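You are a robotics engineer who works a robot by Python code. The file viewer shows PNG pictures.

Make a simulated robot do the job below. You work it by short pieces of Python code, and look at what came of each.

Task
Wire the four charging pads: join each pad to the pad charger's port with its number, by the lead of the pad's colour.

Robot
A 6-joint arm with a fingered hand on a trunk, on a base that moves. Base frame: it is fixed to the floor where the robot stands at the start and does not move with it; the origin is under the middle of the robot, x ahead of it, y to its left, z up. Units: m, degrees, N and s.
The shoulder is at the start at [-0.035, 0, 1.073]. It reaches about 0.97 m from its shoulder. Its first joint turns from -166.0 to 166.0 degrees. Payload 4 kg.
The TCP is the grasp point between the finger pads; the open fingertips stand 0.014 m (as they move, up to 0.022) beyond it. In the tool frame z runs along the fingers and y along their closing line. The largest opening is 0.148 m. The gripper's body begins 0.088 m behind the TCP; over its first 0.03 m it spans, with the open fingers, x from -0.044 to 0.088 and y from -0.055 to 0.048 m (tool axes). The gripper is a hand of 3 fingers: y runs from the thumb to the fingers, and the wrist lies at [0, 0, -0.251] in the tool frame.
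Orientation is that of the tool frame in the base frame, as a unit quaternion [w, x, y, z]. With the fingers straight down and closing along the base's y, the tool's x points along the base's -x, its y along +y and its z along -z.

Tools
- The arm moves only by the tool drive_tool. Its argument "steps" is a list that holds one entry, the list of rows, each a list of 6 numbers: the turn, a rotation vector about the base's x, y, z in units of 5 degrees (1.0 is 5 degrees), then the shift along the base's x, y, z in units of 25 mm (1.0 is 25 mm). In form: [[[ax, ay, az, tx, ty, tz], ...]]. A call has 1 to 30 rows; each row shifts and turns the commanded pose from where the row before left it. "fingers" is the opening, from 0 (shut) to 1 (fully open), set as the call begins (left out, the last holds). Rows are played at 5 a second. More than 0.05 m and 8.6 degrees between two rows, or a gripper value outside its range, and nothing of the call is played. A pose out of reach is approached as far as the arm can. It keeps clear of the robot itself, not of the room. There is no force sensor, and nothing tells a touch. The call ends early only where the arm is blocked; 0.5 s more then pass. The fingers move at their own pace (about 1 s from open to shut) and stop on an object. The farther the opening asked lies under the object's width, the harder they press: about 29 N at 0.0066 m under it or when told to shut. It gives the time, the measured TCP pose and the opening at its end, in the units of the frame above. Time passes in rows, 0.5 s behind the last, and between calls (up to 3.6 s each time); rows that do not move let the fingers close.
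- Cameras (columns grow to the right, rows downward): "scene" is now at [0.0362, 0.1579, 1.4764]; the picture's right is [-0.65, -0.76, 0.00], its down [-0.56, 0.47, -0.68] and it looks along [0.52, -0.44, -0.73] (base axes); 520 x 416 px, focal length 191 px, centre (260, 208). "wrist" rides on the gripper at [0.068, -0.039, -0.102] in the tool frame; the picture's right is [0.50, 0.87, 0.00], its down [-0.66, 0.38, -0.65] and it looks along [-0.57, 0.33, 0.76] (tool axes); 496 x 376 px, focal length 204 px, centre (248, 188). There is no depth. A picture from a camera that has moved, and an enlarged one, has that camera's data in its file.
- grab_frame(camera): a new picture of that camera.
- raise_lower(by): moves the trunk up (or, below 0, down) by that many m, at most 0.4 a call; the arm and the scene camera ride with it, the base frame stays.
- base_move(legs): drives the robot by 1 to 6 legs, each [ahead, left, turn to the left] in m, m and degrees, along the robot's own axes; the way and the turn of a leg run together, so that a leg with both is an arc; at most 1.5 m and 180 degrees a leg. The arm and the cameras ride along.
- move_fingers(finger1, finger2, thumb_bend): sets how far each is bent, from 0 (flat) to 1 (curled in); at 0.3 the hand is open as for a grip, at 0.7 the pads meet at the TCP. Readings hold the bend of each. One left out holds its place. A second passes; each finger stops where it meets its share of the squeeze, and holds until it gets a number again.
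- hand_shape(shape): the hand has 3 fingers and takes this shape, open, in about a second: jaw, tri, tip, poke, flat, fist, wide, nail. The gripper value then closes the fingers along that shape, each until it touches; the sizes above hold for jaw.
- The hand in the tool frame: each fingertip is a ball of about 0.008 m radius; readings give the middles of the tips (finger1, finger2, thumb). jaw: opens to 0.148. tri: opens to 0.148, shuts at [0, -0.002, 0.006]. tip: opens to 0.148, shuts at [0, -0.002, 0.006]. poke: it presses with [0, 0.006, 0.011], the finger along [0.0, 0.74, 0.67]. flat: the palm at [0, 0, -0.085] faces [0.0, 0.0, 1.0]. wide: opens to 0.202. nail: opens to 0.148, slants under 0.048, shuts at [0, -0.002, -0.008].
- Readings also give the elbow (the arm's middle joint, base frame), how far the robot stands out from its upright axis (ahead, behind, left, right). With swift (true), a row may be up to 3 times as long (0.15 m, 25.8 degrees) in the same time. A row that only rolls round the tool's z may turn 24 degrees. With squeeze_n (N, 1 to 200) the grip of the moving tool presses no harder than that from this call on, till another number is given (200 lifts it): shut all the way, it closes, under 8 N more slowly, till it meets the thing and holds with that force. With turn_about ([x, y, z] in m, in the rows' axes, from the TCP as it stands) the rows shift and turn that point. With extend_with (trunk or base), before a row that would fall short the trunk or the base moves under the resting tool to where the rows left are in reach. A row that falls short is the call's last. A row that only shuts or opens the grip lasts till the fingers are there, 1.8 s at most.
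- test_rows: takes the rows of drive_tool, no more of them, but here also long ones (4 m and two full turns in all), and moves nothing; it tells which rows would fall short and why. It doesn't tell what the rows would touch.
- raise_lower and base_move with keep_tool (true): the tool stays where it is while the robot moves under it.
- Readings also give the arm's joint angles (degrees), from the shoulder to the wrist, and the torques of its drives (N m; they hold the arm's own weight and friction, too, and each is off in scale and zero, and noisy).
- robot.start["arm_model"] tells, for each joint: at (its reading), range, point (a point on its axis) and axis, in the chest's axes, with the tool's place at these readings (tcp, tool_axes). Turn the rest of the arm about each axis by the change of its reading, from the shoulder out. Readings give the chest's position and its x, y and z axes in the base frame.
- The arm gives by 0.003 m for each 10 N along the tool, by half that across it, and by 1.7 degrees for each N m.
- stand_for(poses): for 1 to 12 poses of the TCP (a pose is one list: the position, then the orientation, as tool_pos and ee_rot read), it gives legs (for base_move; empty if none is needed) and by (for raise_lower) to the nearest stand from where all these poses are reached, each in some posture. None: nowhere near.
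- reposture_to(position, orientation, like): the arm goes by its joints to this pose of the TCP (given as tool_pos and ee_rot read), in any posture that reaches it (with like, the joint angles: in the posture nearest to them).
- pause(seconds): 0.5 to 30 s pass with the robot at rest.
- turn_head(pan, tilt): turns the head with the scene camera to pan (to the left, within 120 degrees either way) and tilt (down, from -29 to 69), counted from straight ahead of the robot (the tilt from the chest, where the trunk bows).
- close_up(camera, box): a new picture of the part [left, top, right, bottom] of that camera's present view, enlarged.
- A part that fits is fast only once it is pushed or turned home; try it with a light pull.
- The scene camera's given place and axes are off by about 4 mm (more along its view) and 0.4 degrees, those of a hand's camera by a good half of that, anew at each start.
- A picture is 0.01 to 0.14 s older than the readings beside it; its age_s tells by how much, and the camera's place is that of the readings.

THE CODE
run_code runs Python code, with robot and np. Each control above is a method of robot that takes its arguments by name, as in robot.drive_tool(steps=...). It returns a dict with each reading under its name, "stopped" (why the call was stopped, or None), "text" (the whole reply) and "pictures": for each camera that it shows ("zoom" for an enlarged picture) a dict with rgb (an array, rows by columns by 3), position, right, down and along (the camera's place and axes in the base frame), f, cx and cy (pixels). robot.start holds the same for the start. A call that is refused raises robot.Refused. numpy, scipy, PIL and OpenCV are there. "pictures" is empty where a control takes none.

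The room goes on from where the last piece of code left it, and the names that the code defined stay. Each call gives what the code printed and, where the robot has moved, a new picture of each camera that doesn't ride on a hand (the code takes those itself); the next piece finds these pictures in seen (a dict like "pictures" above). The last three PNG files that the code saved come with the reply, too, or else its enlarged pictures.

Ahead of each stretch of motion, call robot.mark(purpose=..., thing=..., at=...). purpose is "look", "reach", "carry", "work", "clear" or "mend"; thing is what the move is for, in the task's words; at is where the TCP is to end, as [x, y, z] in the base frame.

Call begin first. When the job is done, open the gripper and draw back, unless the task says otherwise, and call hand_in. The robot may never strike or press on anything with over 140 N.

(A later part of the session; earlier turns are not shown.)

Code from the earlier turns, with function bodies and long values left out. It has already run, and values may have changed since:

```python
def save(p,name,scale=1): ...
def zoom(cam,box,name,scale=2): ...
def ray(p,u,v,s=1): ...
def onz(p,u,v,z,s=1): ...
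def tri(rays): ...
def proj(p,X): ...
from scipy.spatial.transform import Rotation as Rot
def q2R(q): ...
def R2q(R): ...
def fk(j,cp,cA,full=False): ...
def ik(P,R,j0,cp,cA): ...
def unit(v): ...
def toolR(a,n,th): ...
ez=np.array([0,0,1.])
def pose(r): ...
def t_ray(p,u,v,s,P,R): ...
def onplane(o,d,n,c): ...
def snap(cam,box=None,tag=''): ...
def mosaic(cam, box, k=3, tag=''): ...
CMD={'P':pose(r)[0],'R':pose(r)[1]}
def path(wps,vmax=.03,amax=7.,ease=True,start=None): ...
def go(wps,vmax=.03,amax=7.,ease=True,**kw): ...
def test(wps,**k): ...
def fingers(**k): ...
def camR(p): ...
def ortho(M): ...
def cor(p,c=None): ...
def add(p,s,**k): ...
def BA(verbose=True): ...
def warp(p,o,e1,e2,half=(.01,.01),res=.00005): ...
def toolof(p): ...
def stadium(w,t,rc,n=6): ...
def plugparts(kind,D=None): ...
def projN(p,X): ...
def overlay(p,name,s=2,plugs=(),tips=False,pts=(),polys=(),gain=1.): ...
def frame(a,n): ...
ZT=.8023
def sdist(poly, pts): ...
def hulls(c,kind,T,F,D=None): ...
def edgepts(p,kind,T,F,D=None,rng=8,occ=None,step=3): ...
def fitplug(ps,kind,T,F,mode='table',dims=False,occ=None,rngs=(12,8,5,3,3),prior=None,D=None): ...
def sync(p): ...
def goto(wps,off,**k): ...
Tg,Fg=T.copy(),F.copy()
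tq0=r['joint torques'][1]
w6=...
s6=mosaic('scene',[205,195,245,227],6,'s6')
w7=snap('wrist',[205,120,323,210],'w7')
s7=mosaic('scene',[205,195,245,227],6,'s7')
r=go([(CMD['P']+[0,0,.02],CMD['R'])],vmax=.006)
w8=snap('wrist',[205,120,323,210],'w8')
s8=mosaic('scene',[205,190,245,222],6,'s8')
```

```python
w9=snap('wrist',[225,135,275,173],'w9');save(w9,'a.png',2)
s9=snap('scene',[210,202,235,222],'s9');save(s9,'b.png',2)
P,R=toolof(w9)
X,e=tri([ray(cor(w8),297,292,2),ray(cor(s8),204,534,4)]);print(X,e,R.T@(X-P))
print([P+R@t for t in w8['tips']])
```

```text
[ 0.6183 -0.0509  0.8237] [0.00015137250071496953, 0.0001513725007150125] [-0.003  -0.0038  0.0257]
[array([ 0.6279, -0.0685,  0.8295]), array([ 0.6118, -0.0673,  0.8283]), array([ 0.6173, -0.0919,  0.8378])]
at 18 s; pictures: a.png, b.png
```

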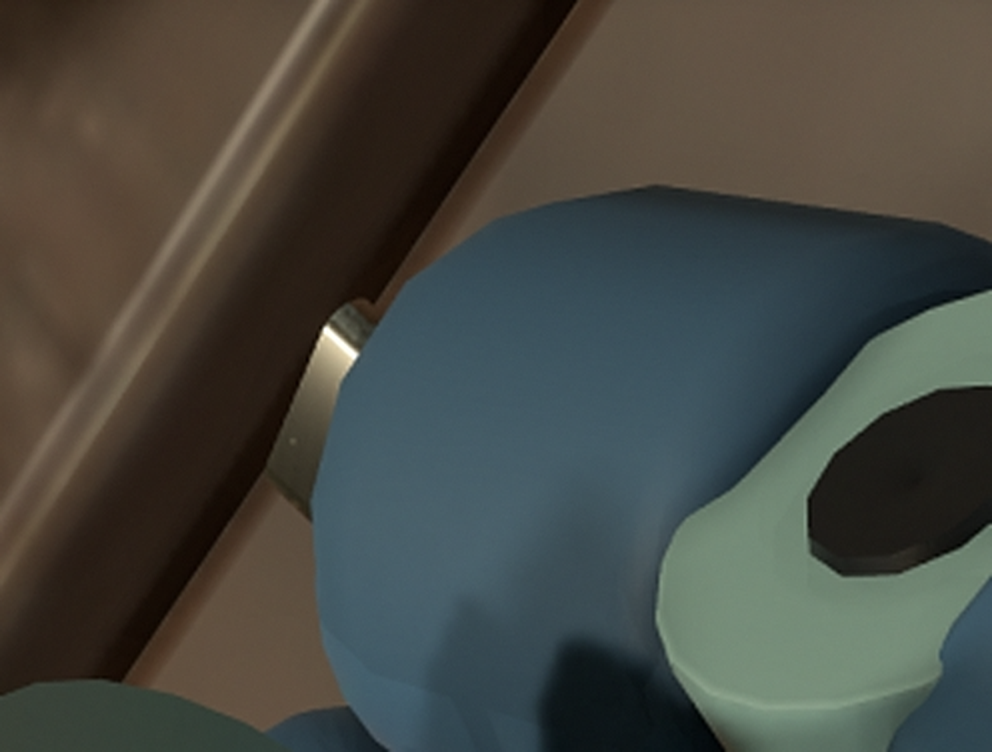

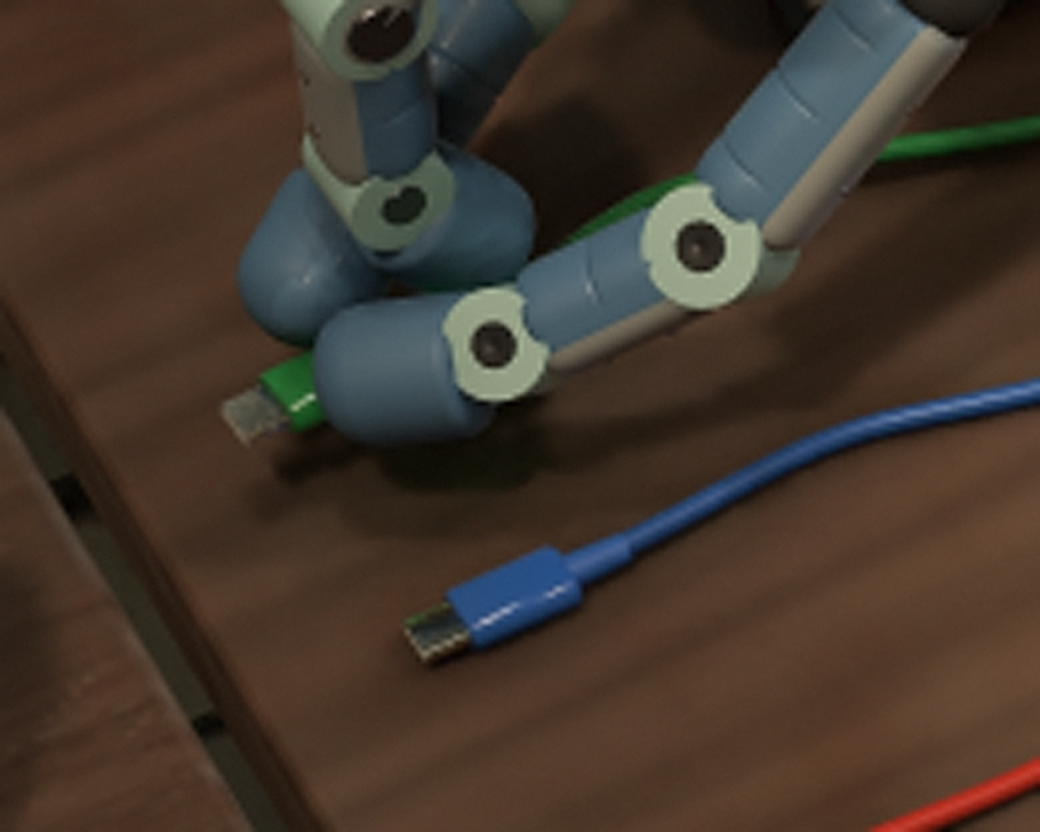

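```python
robot.mark(purpose='mend',thing='green lead, small plug',at=[0.619,-0.074,0.815])
r=go([(CMD['P']+[0,0,-.0185],CMD['R'])],vmax=.008)
r=fingers(finger1=.648,finger2=.648);print(r['joint torques'])
w10=snap('wrist',[205,120,323,210],'w10');overlay(w10,'a.png',2,[('C',Tg,Fg)],True);print(toolof(w10)[0],CMD['P'])
s10=mosaic('scene',[205,195,245,227],6,'s10');overlay(s10,'b.png',4,[('C',Tg,Fg)],toolof(w10))
```

```text
rows 3 t 19.1 pos [ 0.62   -0.0748  0.8206] err mm [-0.6  0.5  2.6] deg [0.04 0.2  0.19] j [22.5, 66.6, 0.0, 46.0, 51.6, 82.4, 54.9] tq [2.24, -23.11, 0.25, -6.01, 0.25, 0.09, -0.06] bend [0.69, 0.69, 0.82] tips [[0.0085, 0.001, 0.0098], [-0.0084, 0.0024, 0.0075], [0.0006, 0.0117, -0.0147]]
None t 20.4 pos [0.6197, -0.075, 0.8206] bend [0.66, 0.64, 0.83] tips [[0.012, 0.0061, 0.009], [-0.0152, 0.0078, 0.0082], [0.0006, 0.0117, -0.0147]]
[2.18, -23.19, 0.33, -6.08, 0.15, -0.11, -0.01]
[ 0.6189 -0.074   0.8202] [ 0.6206 -0.0753  0.818 ]
at 20 s; pictures: scene, a.png, b.png
```

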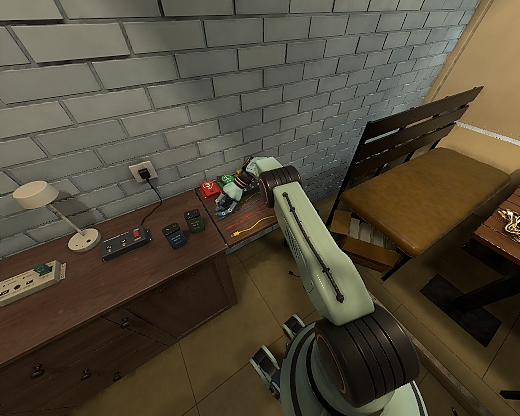

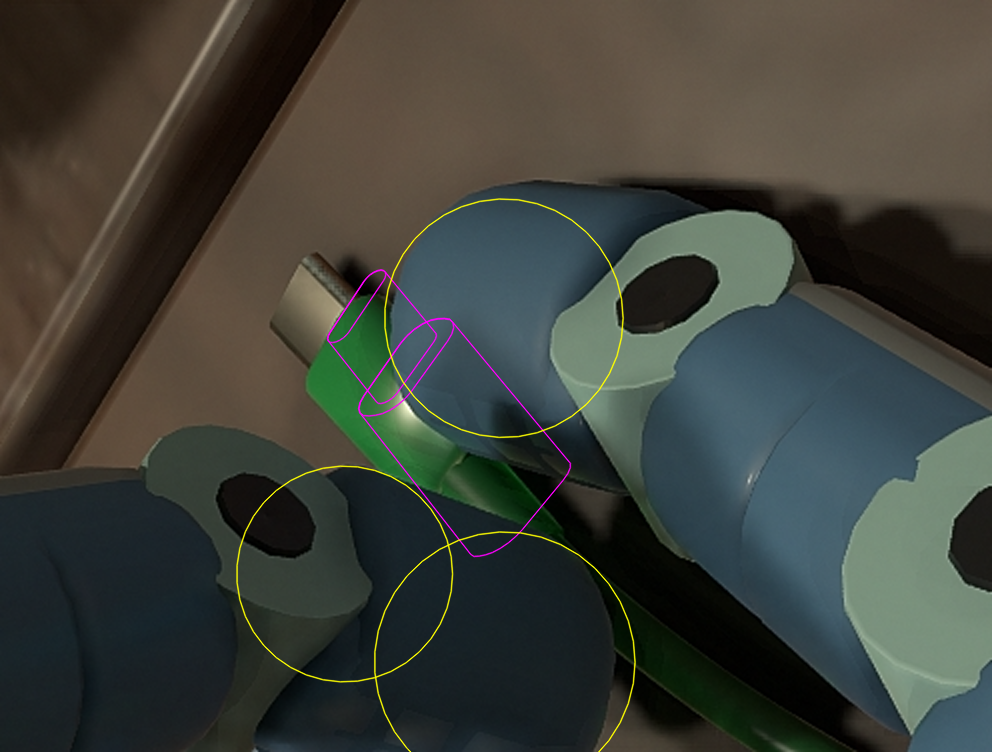

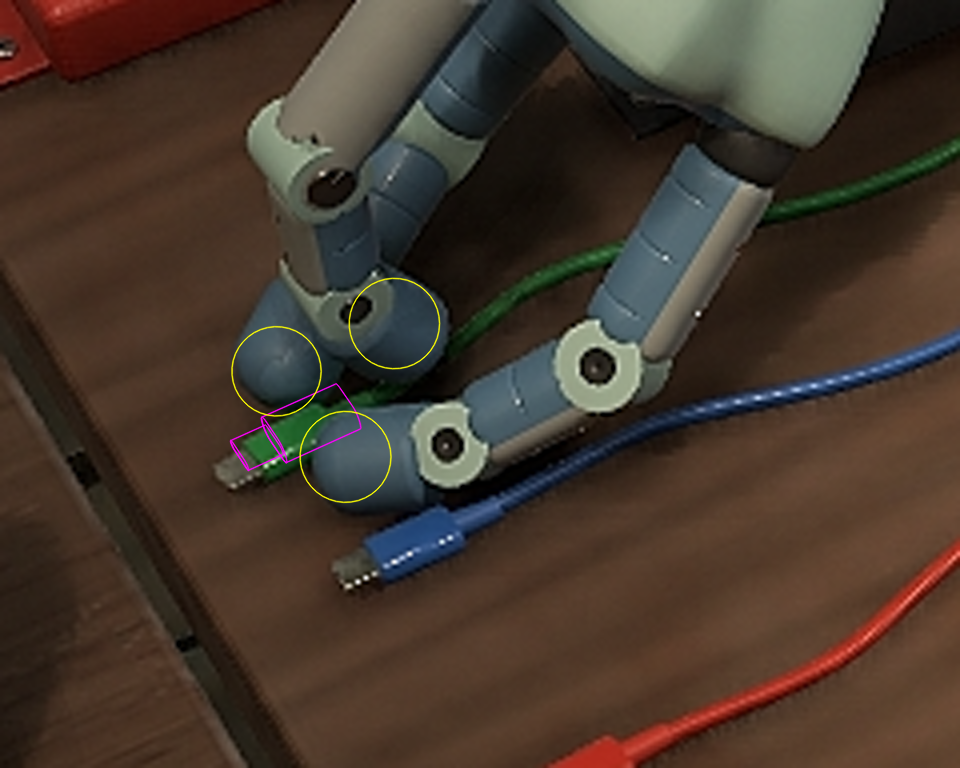

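```python
r=go([(CMD['P']+[0,0,-.0035],CMD['R'])])
r=fingers(finger1=.70,finger2=.70);print(r['joint torques'])
w11=snap('wrist',[205,120,323,210],'w11');overlay(w11,'a.png',2,[],True)
r=go([(CMD['P']+[0,0,.022],CMD['R'])],vmax=.006)
w12=snap('wrist',[205,120,323,210],'w12');overlay(w12,'b.png',2,[],True)
s12=snap('scene',[210,202,235,222],'s12');save(s12,'c.png',2)
```

```text
rows 1 t 21.1 pos [ 0.6184 -0.0746  0.8159] err mm [-2.2  0.7  1.4] deg [0.04 0.2  0.19] j [22.5, 67.0, 0.0, 45.7, 51.6, 82.3, 54.8] tq [2.26, -22.12, 0.06, -5.54, -0.14, -0.05, -0.01] bend [0.63, 0.65, 0.85] tips [[0.0207, 0.0041, 0.008], [-0.0174, 0.0069, 0.0049], [-0.0003, 0.0116, -0.0125]]
None t 22.4 pos [0.6192, -0.0736, 0.8179] bend [0.68, 0.68, 0.84] tips [[0.0093, 0.0055, 0.007], [-0.009, 0.0063, 0.0072], [0.0001, 0.0109, -0.011]]
[2.55, -20.16, 0.35, -4.64, -0.57, -0.79, -0.05]
rows 5 t 23.7 pos [ 0.6188 -0.075   0.8367] err mm [-1.8  0.3  0.2] deg [-0.06  0.26  0.09] j [22.6, 64.7, 0.0, 47.0, 51.5, 83.0, 55.5] tq [2.41, -24.63, 0.14, -6.93, 0.65, 0.44, 0.0] bend [0.7, 0.71, 0.83] tips [[0.0068, 0.0019, 0.0069], [-0.0084, -0.0043, 0.0042], [0.0001, 0.0123, -0.0126]]
at 24 s; pictures: scene, a.png, b.png, c.png
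```

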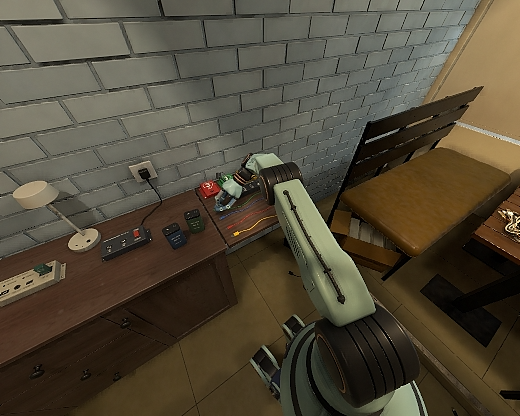

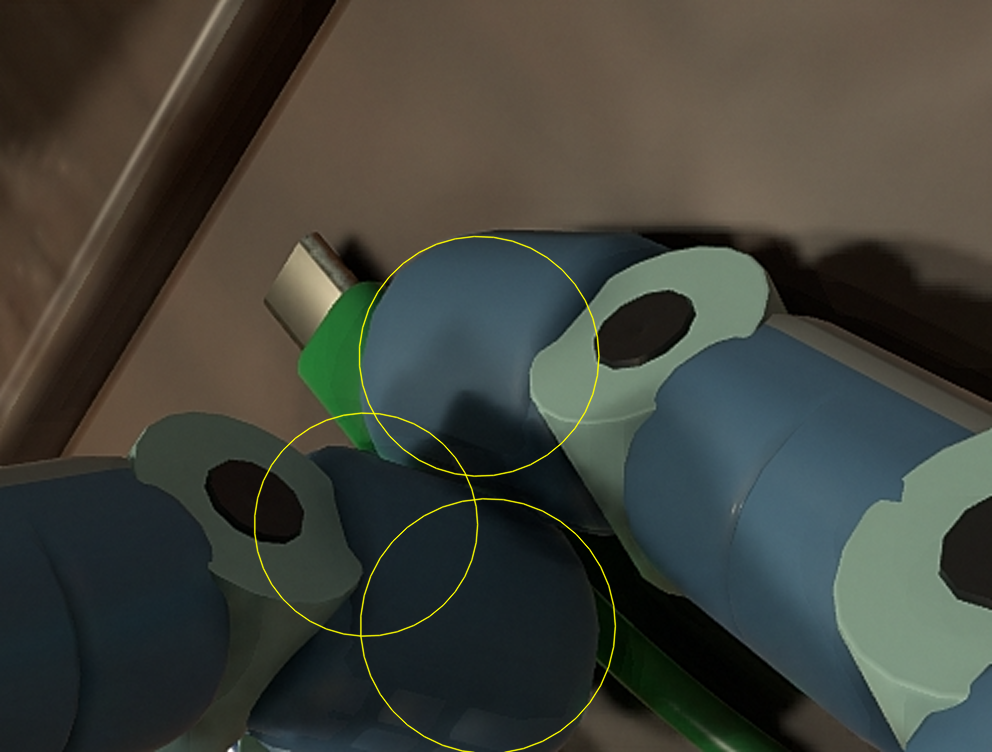

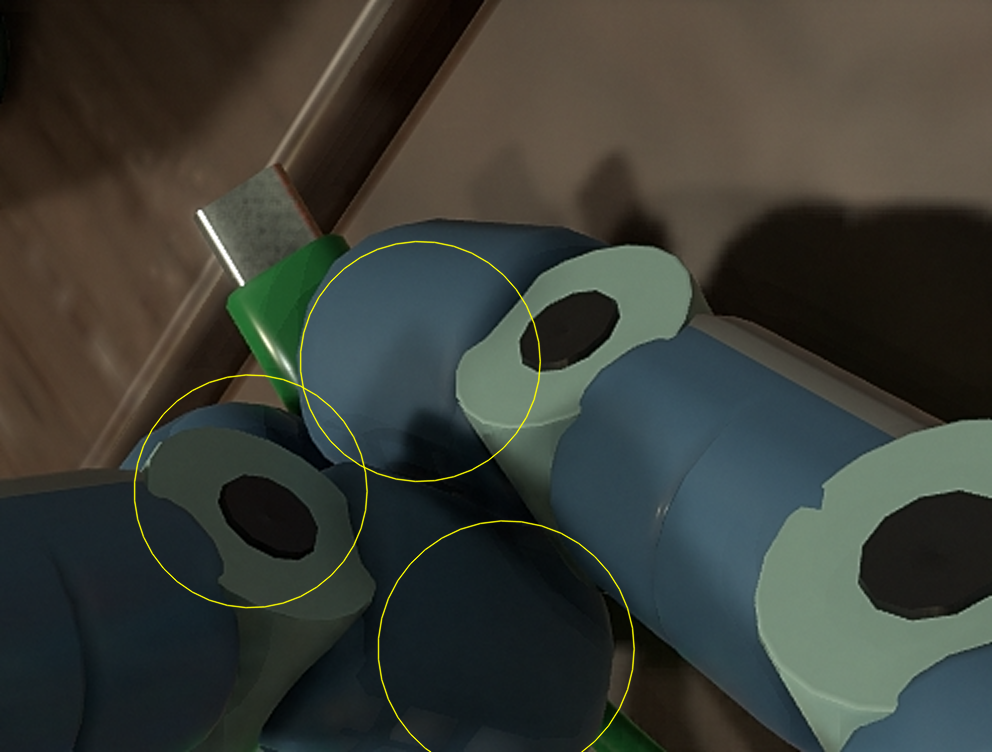

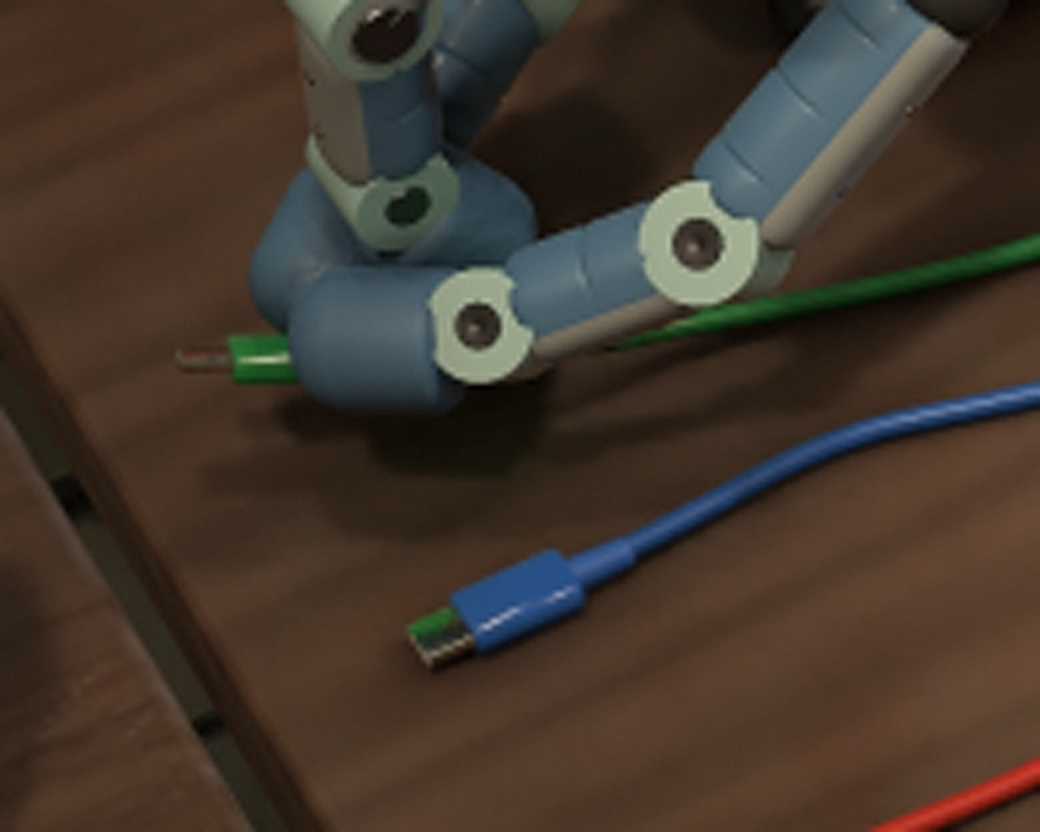

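```python
w13=snap('wrist',[210,122,292,184],'w13');s13=mosaic('scene',[205,195,245,227],6,'s13')
P,R=toolof(w13)
tip,e=tri([ray(cor(w12),238,187,2),ray(cor(s12),178,358,2)]);print(tip,e)
fr,e=tri([ray(cor(w12),288,266,2),ray(cor(s12),232,359,2)]);print(fr,e,np.linalg.norm(tip-fr))
a=unit(tip-fr);o,d=ray(cor(s12),178,358,2);n=np.cross(a,d);n*=np.sign(n[2]);F=frame(a,n);print(F)
def occ(p,pts):
    if p['cam']!='wrist': P_,R_=TOOL
    else: P_,R_=toolof(p)
    c=cor(p);m=np.zeros(len(pts),bool)
    for t in p['tips'][OCCF]:
        X=P_+R_@t;m|=np.linalg.norm(pts-projN(c,X),axis=1)<.0098*c['f']/np.linalg.norm(X-c['position'])
    return m
TOOL=(P,R);OCCF=[0,1]
T,F,_=fitplug([w13,s12],'C',tip,F,mode='free',occ=occ)
overlay(w13,'a.png',2,[('C',T,F)],True);overlay(s12,'b.png',2,[('C',T,F)],(P,R))
print('in tool',R.T@(T-P),R.T@F)
for k in (.018,.023,.03): print(k,R.T@(T-F[:,2]*k-P))
s14=mosaic('scene',[195,155,315,245],6,'s14');save(s14,'c.png',1.5)
```

```text
[ 0.6263 -0.0488  0.8324] [3.835450138103296e-05, 3.83545013810066e-05]
[ 0.6232 -0.0552  0.8303] [5.3837178177643456e-05, 5.383717817759974e-05] 0.007462808408661496
[[-0.7158  0.5584  0.4193]
 [ 0.1218 -0.4914  0.8623]
 [ 0.6876  0.6683  0.2838]]
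fit [ 0.6253 -0.0484  0.832 ] a [0.3597 0.905  0.2271] n [ 0.6658 -0.4194  0.6171] med res 0.34 n 157 
in tool [ 0.0037 -0.0131  0.0236] [[-0.6571  0.7084  0.2575]
 [-0.5758 -0.2513 -0.778 ]
 [-0.4864 -0.6595  0.5731]]
0.018 [-0.001   0.0009  0.0133]
0.023 [-0.0022  0.0048  0.0104]
0.03 [-0.004   0.0103  0.0064]
at 24 s; pictures: a.png, b.png, c.png
```

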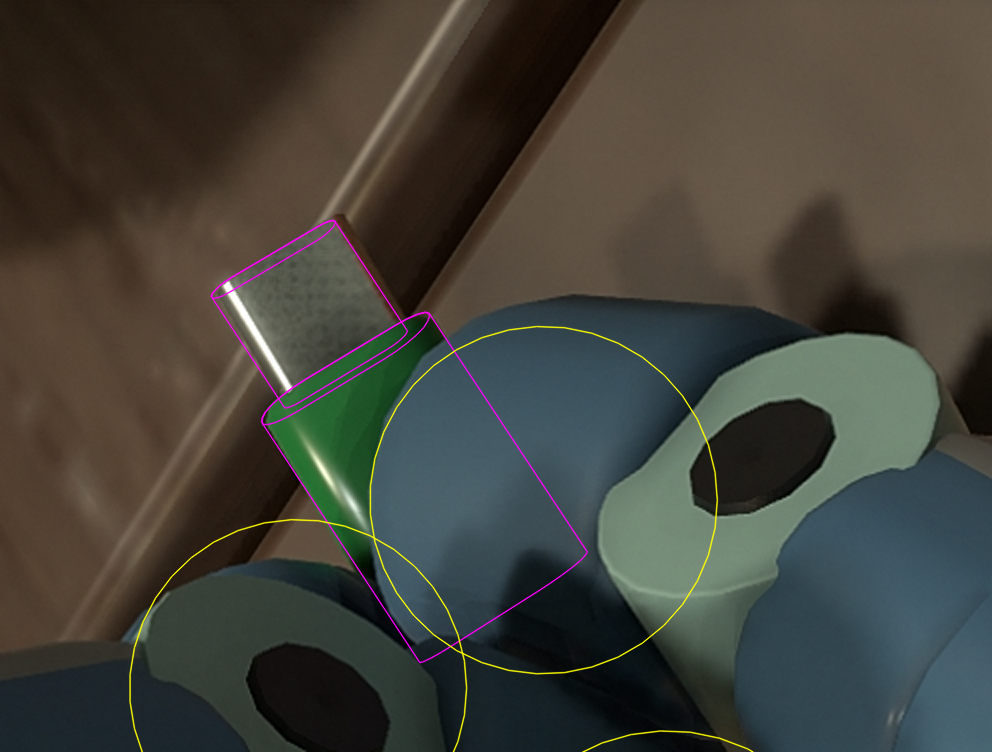

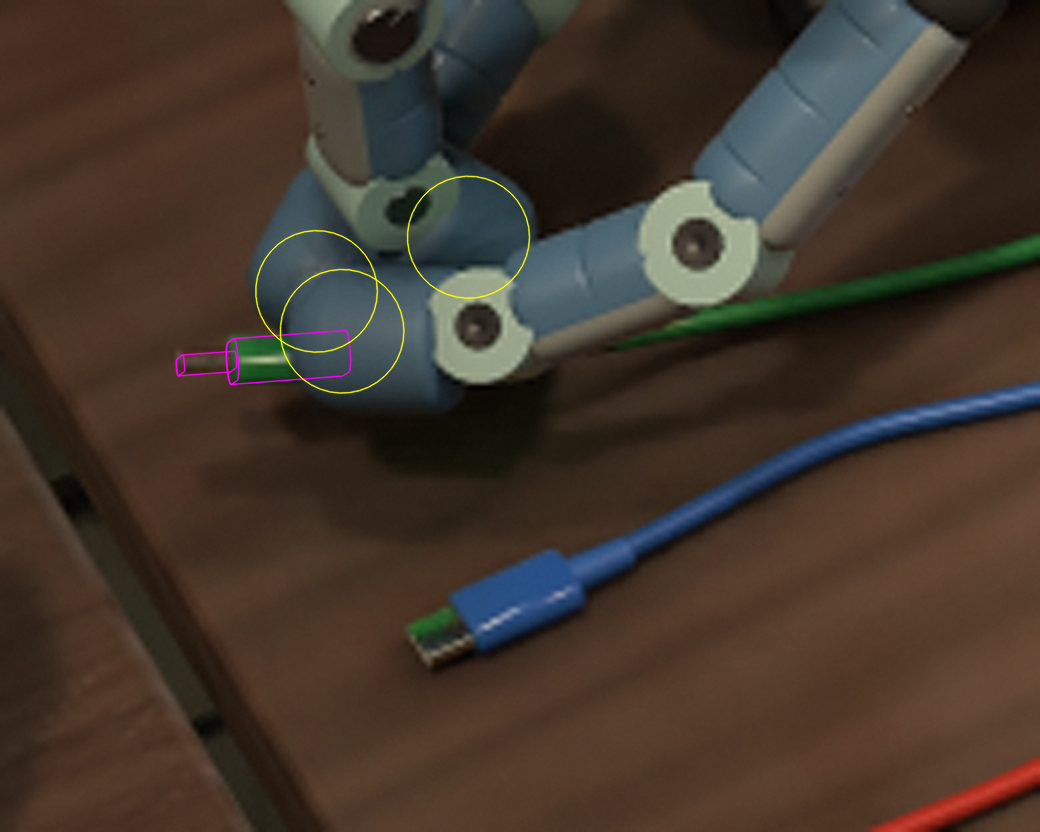

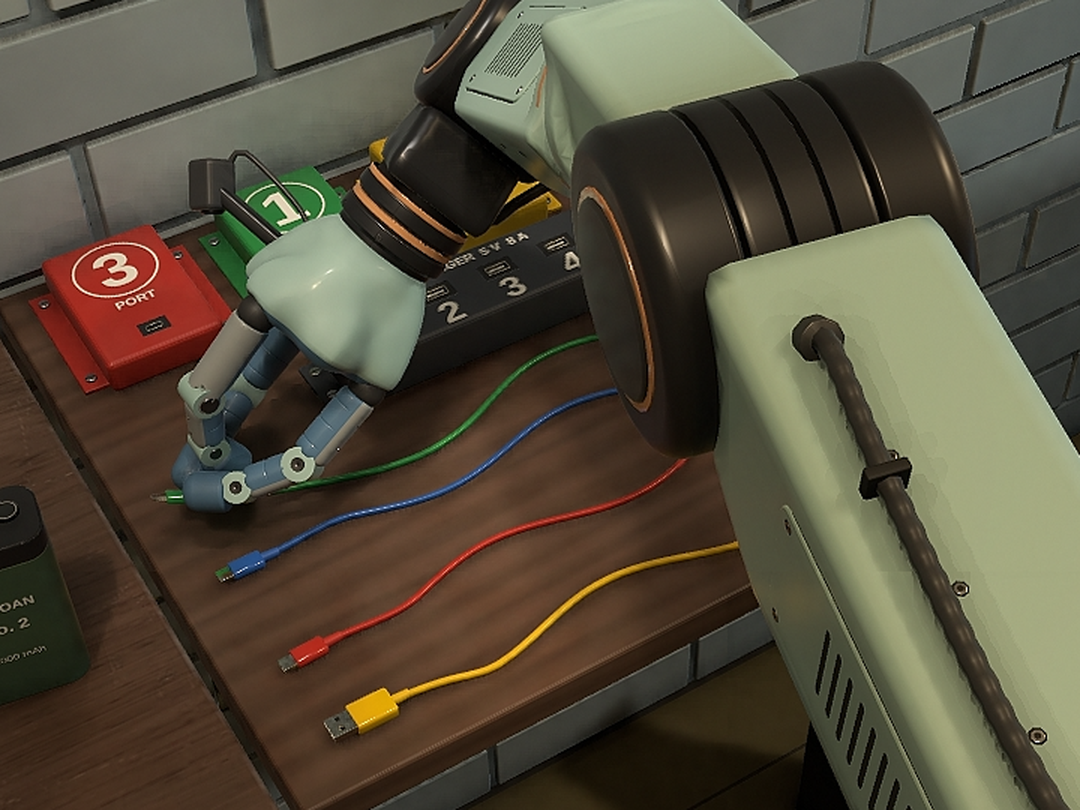

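```python
r=go([(CMD['P']+[0,0,-.0155],CMD['R'])],vmax=.008)
r=fingers(finger1=.648,finger2=.648);print(r['joint torques'])
w15=snap('wrist',[210,122,292,184],'w15');overlay(w15,'a.png',2,[('C',Tg,Fg)],True);print(toolof(w15)[0],CMD['P'])
s15=mosaic('scene',[205,195,245,227],6,'s15');overlay(s15,'b.png',4,[('C',Tg,Fg)],toolof(w15))
```

```text
rows 2 t 24.8 pos [ 0.6196 -0.0743  0.8208] err mm [-1.   1.  -0.2] deg [-0.05  0.36  0.14] j [22.5, 66.6, 0.0, 45.9, 51.6, 82.5, 55.0] tq [2.28, -25.23, 0.35, -6.69, 0.67, 0.28, -0.06] bend [0.7, 0.71, 0.85] tips [[0.0068, 0.0019, 0.0069], [-0.0084, -0.0043, 0.0042], [0.0001, 0.0123, -0.0126]]
None t 26.0 pos [0.6196, -0.0744, 0.8211] bend [0.64, 0.64, 0.85] tips [[0.0169, 0.0084, 0.0056], [-0.0155, 0.0089, 0.0058], [0.0001, 0.0123, -0.0126]]
[2.44, -24.95, 0.1, -6.81, 0.61, 0.33, -0.04]
[ 0.62   -0.0748  0.8206] [ 0.6206 -0.0753  0.821 ]
at 26 s; pictures: scene, a.png, b.png
```

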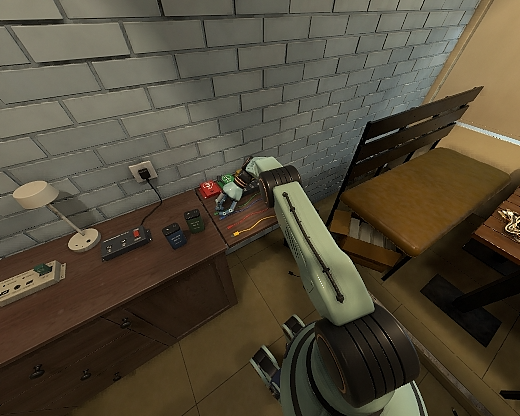

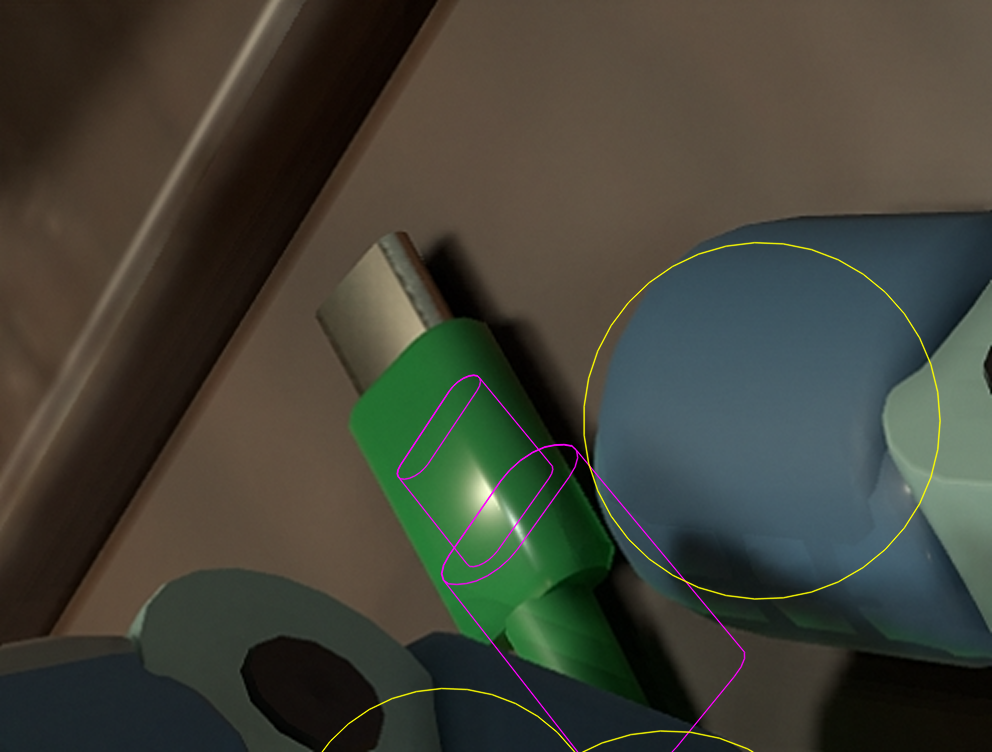

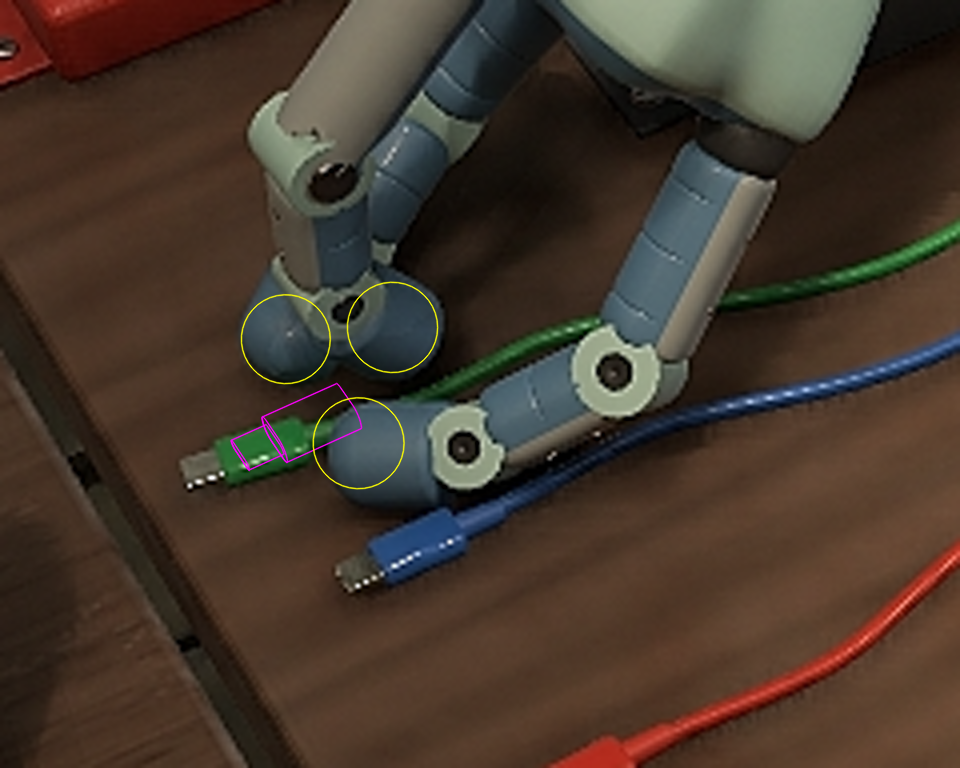

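```python
def guess(p,tipuv,rearuv,s,z):
    A=onz(cor(p),*tipuv,z,s);B=onz(cor(p),*rearuv,z,s);return A,frame(A-B,ez)
T,F=guess(w15,(358,275),(550,605),2,ZT+.003)
TOOL=toolof(w15);OCCF=[0,1,2]
Tg,Fg,_=fitplug([w15],'C',T,F,occ=occ)
overlay(w15,'a.png',2,[('C',Tg,Fg)],True)
# the plug in the hand's frame is free of the reading noise
P,R=toolof(w15);off=sync(w15);print(off[0])
Rp=toolR(Fg[:,2],ez,50);PIN=np.array([0,.0068,.006])
G=Tg-Fg[:,2]*.0175;G[2]=.8075;Pg=G-Rp@PIN;print(Pg,Pg+off[0],CMD['P'])
```

```text
fit [ 0.6242 -0.0467  0.8053] a [0.2835 0.959  0.    ] n [0. 0. 1.] med res 0.39 n 163 
[ 0.0006 -0.0005  0.0004]
[ 0.6192 -0.0637  0.8166] [ 0.6198 -0.0642  0.8169] [ 0.6206 -0.0753  0.821 ]
at 26 s; pictures: a.png
```

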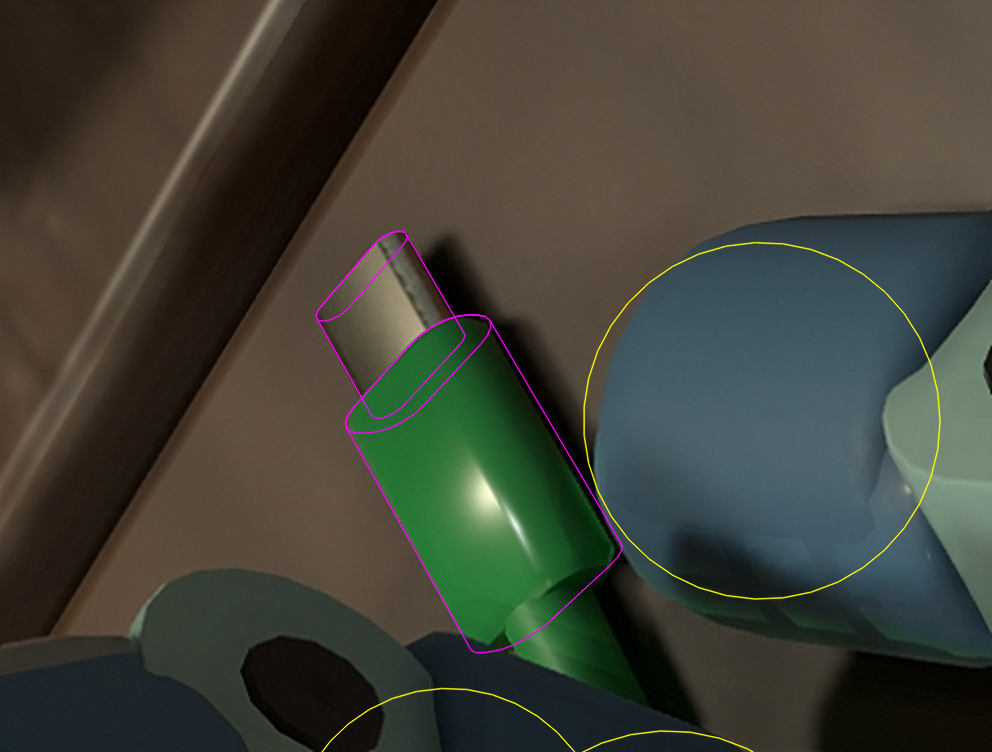

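```python
Rp=toolR(Rot.from_euler('z',5,degrees=True).apply(Fg[:,2]),ez,50);Pg=G-Rp@PIN+off[0]
r=go([([Pg[0],Pg[1],.821],Rp)],vmax=.008)
r=fingers(finger1=.66,finger2=.66)
r=go([([Pg[0],Pg[1],.8155],Rp)],vmax=.004)
w16=snap('wrist',[210,122,292,184],'w16');overlay(w16,'a.png',2,[('C',Tg,Fg)],True)
r=fingers(finger1=.688,finger2=.688);print(r['joint torques'])
w17=snap('wrist',[210,122,292,184],'w17');overlay(w17,'b.png',2,[('C',Tg,Fg)],True)
s17=mosaic('scene',[205,195,245,227],6,'s17');overlay(s17,'c.png',4,[('C',Tg,Fg)])
```

```text
rows 2 t 26.8 pos [ 0.6178 -0.0639  0.8221] err mm [-2.1  0.3  1.1] deg [ 0.18 -0.13  0.02] j [22.1, 61.8, 0.0, 56.2, 55.0, 75.7, 53.5] tq [1.68, -24.04, 0.4, -6.53, 0.59, 0.49, -0.03] bend [0.64, 0.64, 0.82] tips [[0.0169, 0.0084, 0.0056], [-0.0161, 0.0098, 0.0064], [0.0003, 0.0124, -0.0143]]
None t 27.8 pos [0.618, -0.0637, 0.8221] bend [0.66, 0.66, 0.84] tips [[0.0139, 0.0079, 0.0059], [-0.0129, 0.0077, 0.006], [0.0003, 0.0124, -0.0143]]
rows 2 t 28.7 pos [ 0.6194 -0.0644  0.8169] err mm [-0.5 -0.2  1.4] deg [ 0.2   0.03 -0.04] j [22.0, 62.5, 0.0, 55.6, 55.0, 75.7, 53.5] tq [2.06, -22.5, 0.32, -5.66, 0.11, 0.05, 0.01] bend [0.67, 0.67, 0.82] tips [[0.013, 0.0056, 0.005], [-0.013, 0.0061, 0.0063], [-0.0003, 0.0123, -0.0126]]
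None t 30.0 pos [0.6201, -0.0626, 0.8175] bend [0.67, 0.68, 0.83] tips [[0.0122, 0.0072, 0.0045], [-0.0102, 0.008, 0.0041], [-0.0004, 0.0122, -0.0141]]
[3.16, -21.71, 0.49, -5.83, -0.11, -0.51, -0.02]
at 30 s; pictures: scene, a.png, b.png, c.png
```

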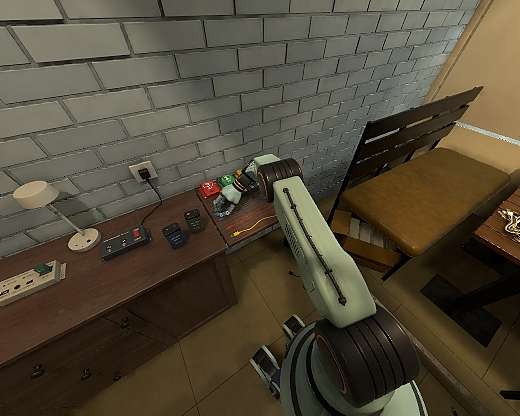

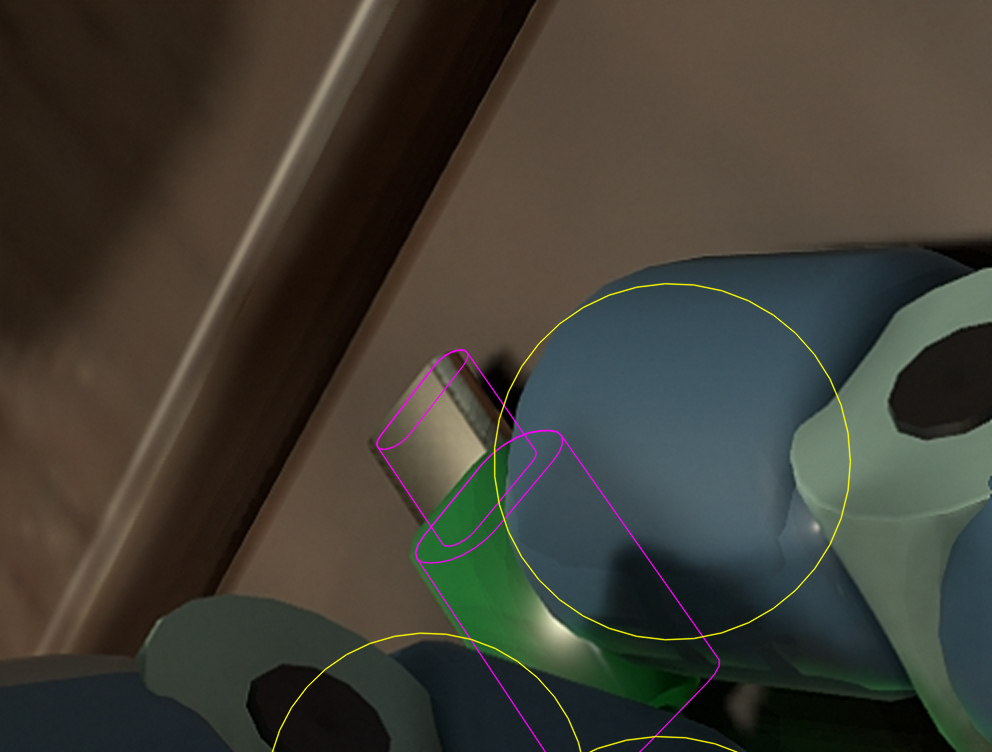

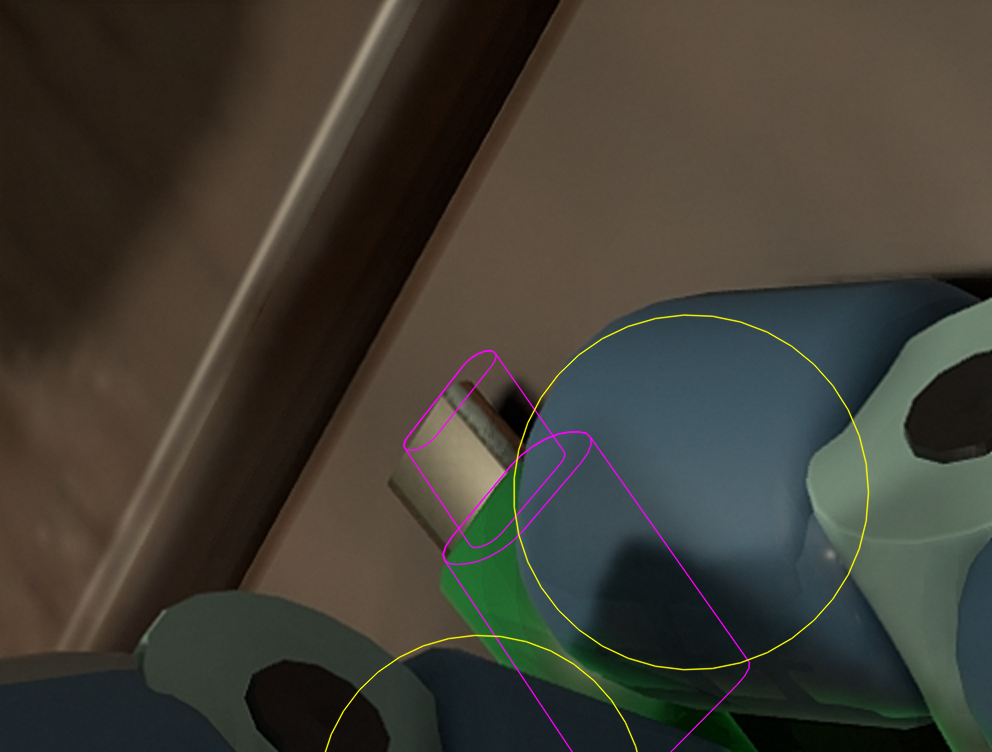

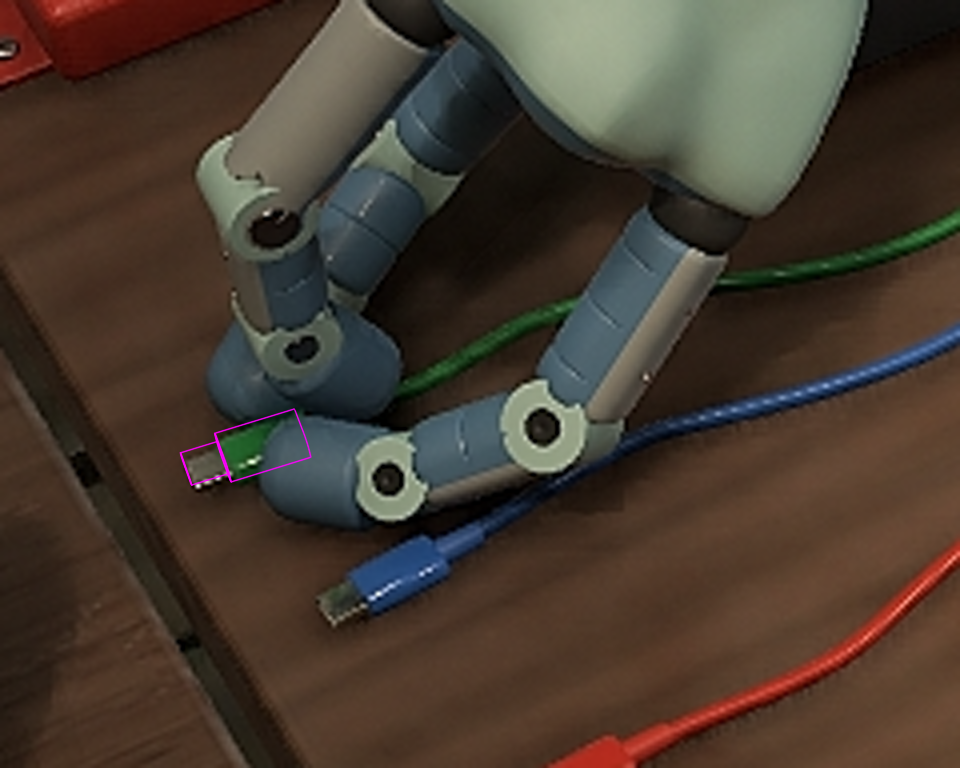

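```python
robot.mark(purpose='carry',thing='green lead, small plug',at=[0.73,-0.225,0.85])
r=go([(CMD['P']+[0,0,.03],CMD['R'])],vmax=.008)
w18=snap('wrist',[210,122,292,184],'w18');overlay(w18,'a.png',2,[],True)
s18=snap('scene',[207,201,232,221],'s18');save(s18,'b.png',2)
```

```text
rows 5 t 31.5 pos [ 0.619  -0.063   0.8445] err mm [-0.9  1.2 -1. ] deg [ 0.2   0.03 -0.04] j [22.2, 59.1, 0.0, 57.4, 54.6, 76.6, 54.7] tq [2.03, -23.97, 0.1, -6.99, 0.67, 0.46, -0.03] bend [0.68, 0.68, 0.83] tips [[0.0102, 0.0061, 0.0056], [-0.0105, 0.0048, 0.0058], [-0.0004, 0.0122, -0.0141]]
at 31 s; pictures: scene, a.png, b.png
```

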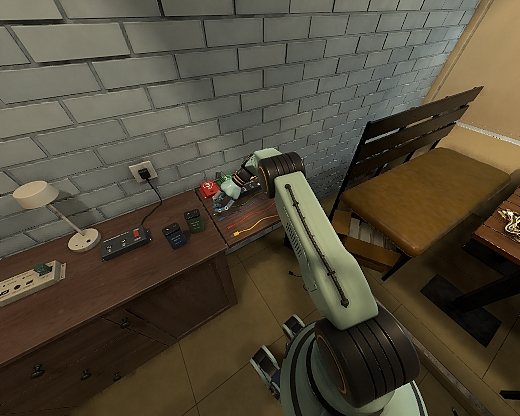

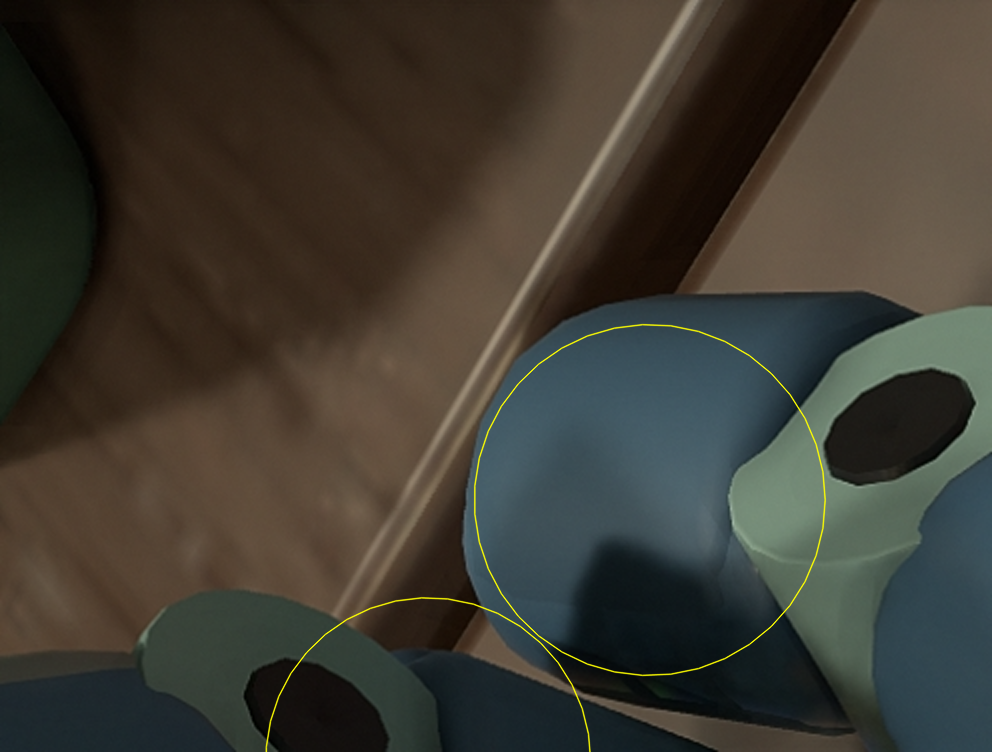

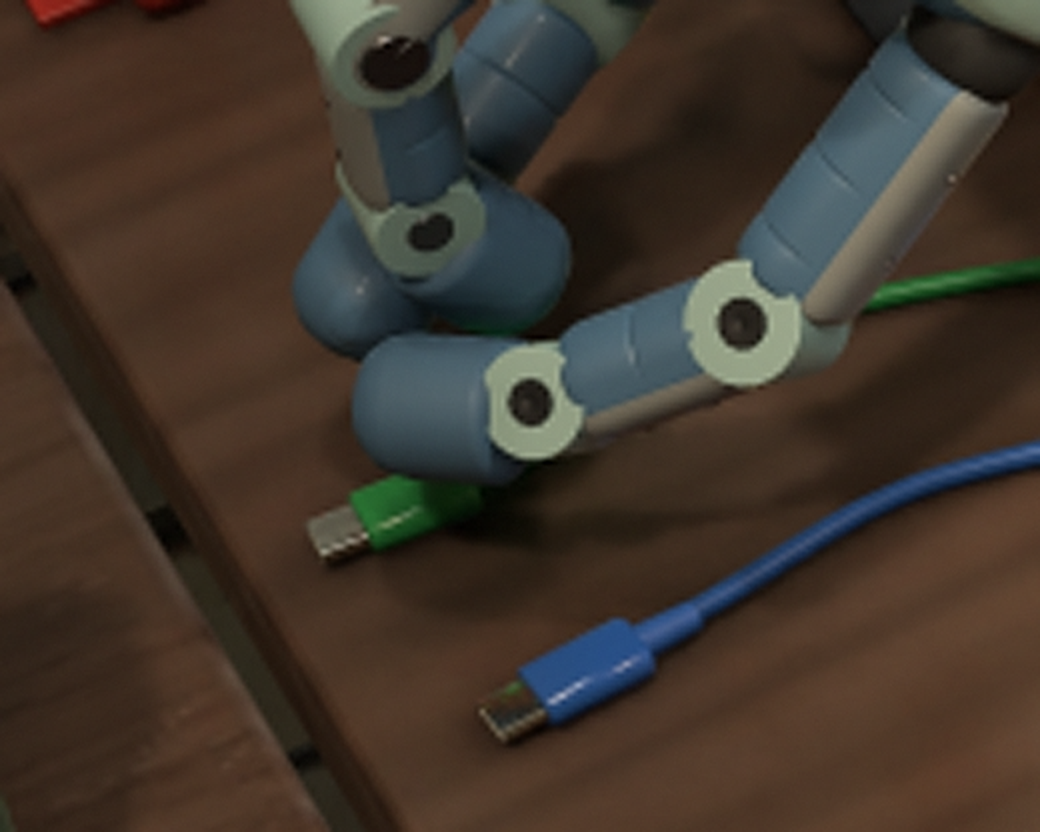

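```python
robot.mark(purpose='mend',thing='green lead, small plug',at=[0.62,-0.063,0.815])
T,F=guess(s18,(315,543),(455,497),2,ZT+.003);print(T,F[:,2],Tg)
r=fingers(finger1=.655,finger2=.655)
r=go([([Pg[0],Pg[1],.822],Rp)],vmax=.01)
w19=snap('wrist',[210,122,292,184],'w19');TOOL=toolof(w19)
T,F,_=fitplug([w19],'C',T,F,occ=occ,rngs=(20,12,8,5,3));overlay(w19,'a.png',2,[('C',T,F)],True)
off=sync(w19);G=T-F[:,2]*.0175;print(G-Rp@PIN+off[0],CMD['P'])
```

```text
[ 0.621  -0.0467  0.8053] [0.2593 0.9658 0.    ] [ 0.6242 -0.0467  0.8053]
None t 32.6 pos [0.619, -0.0629, 0.8444] bend [0.65, 0.65, 0.84] tips [[0.0154, 0.0081, 0.0061], [-0.015, 0.0077, 0.0063], [-0.0004, 0.0122, -0.0141]]
rows 3 t 33.7 pos [ 0.6185 -0.0627  0.8228] err mm [-1.4  1.5  0.8] deg [ 0.18 -0.13  0.02] j [22.1, 61.6, 0.0, 56.4, 55.0, 75.7, 53.5] tq [1.59, -24.5, 0.38, -6.4, 0.74, 0.37, -0.01] bend [0.65, 0.65, 0.85] tips [[0.0158, 0.0089, 0.0056], [-0.015, 0.0077, 0.0063], [-0.0002, 0.0107, -0.0112]]
fit [ 0.6222 -0.0468  0.8053] a [0.1638 0.9865 0.    ] n [0. 0. 1.] med res 0.35 n 94 
[ 0.6202 -0.065   0.8131] [ 0.6199 -0.0642  0.822 ]
at 34 s; pictures: scene, a.png
```

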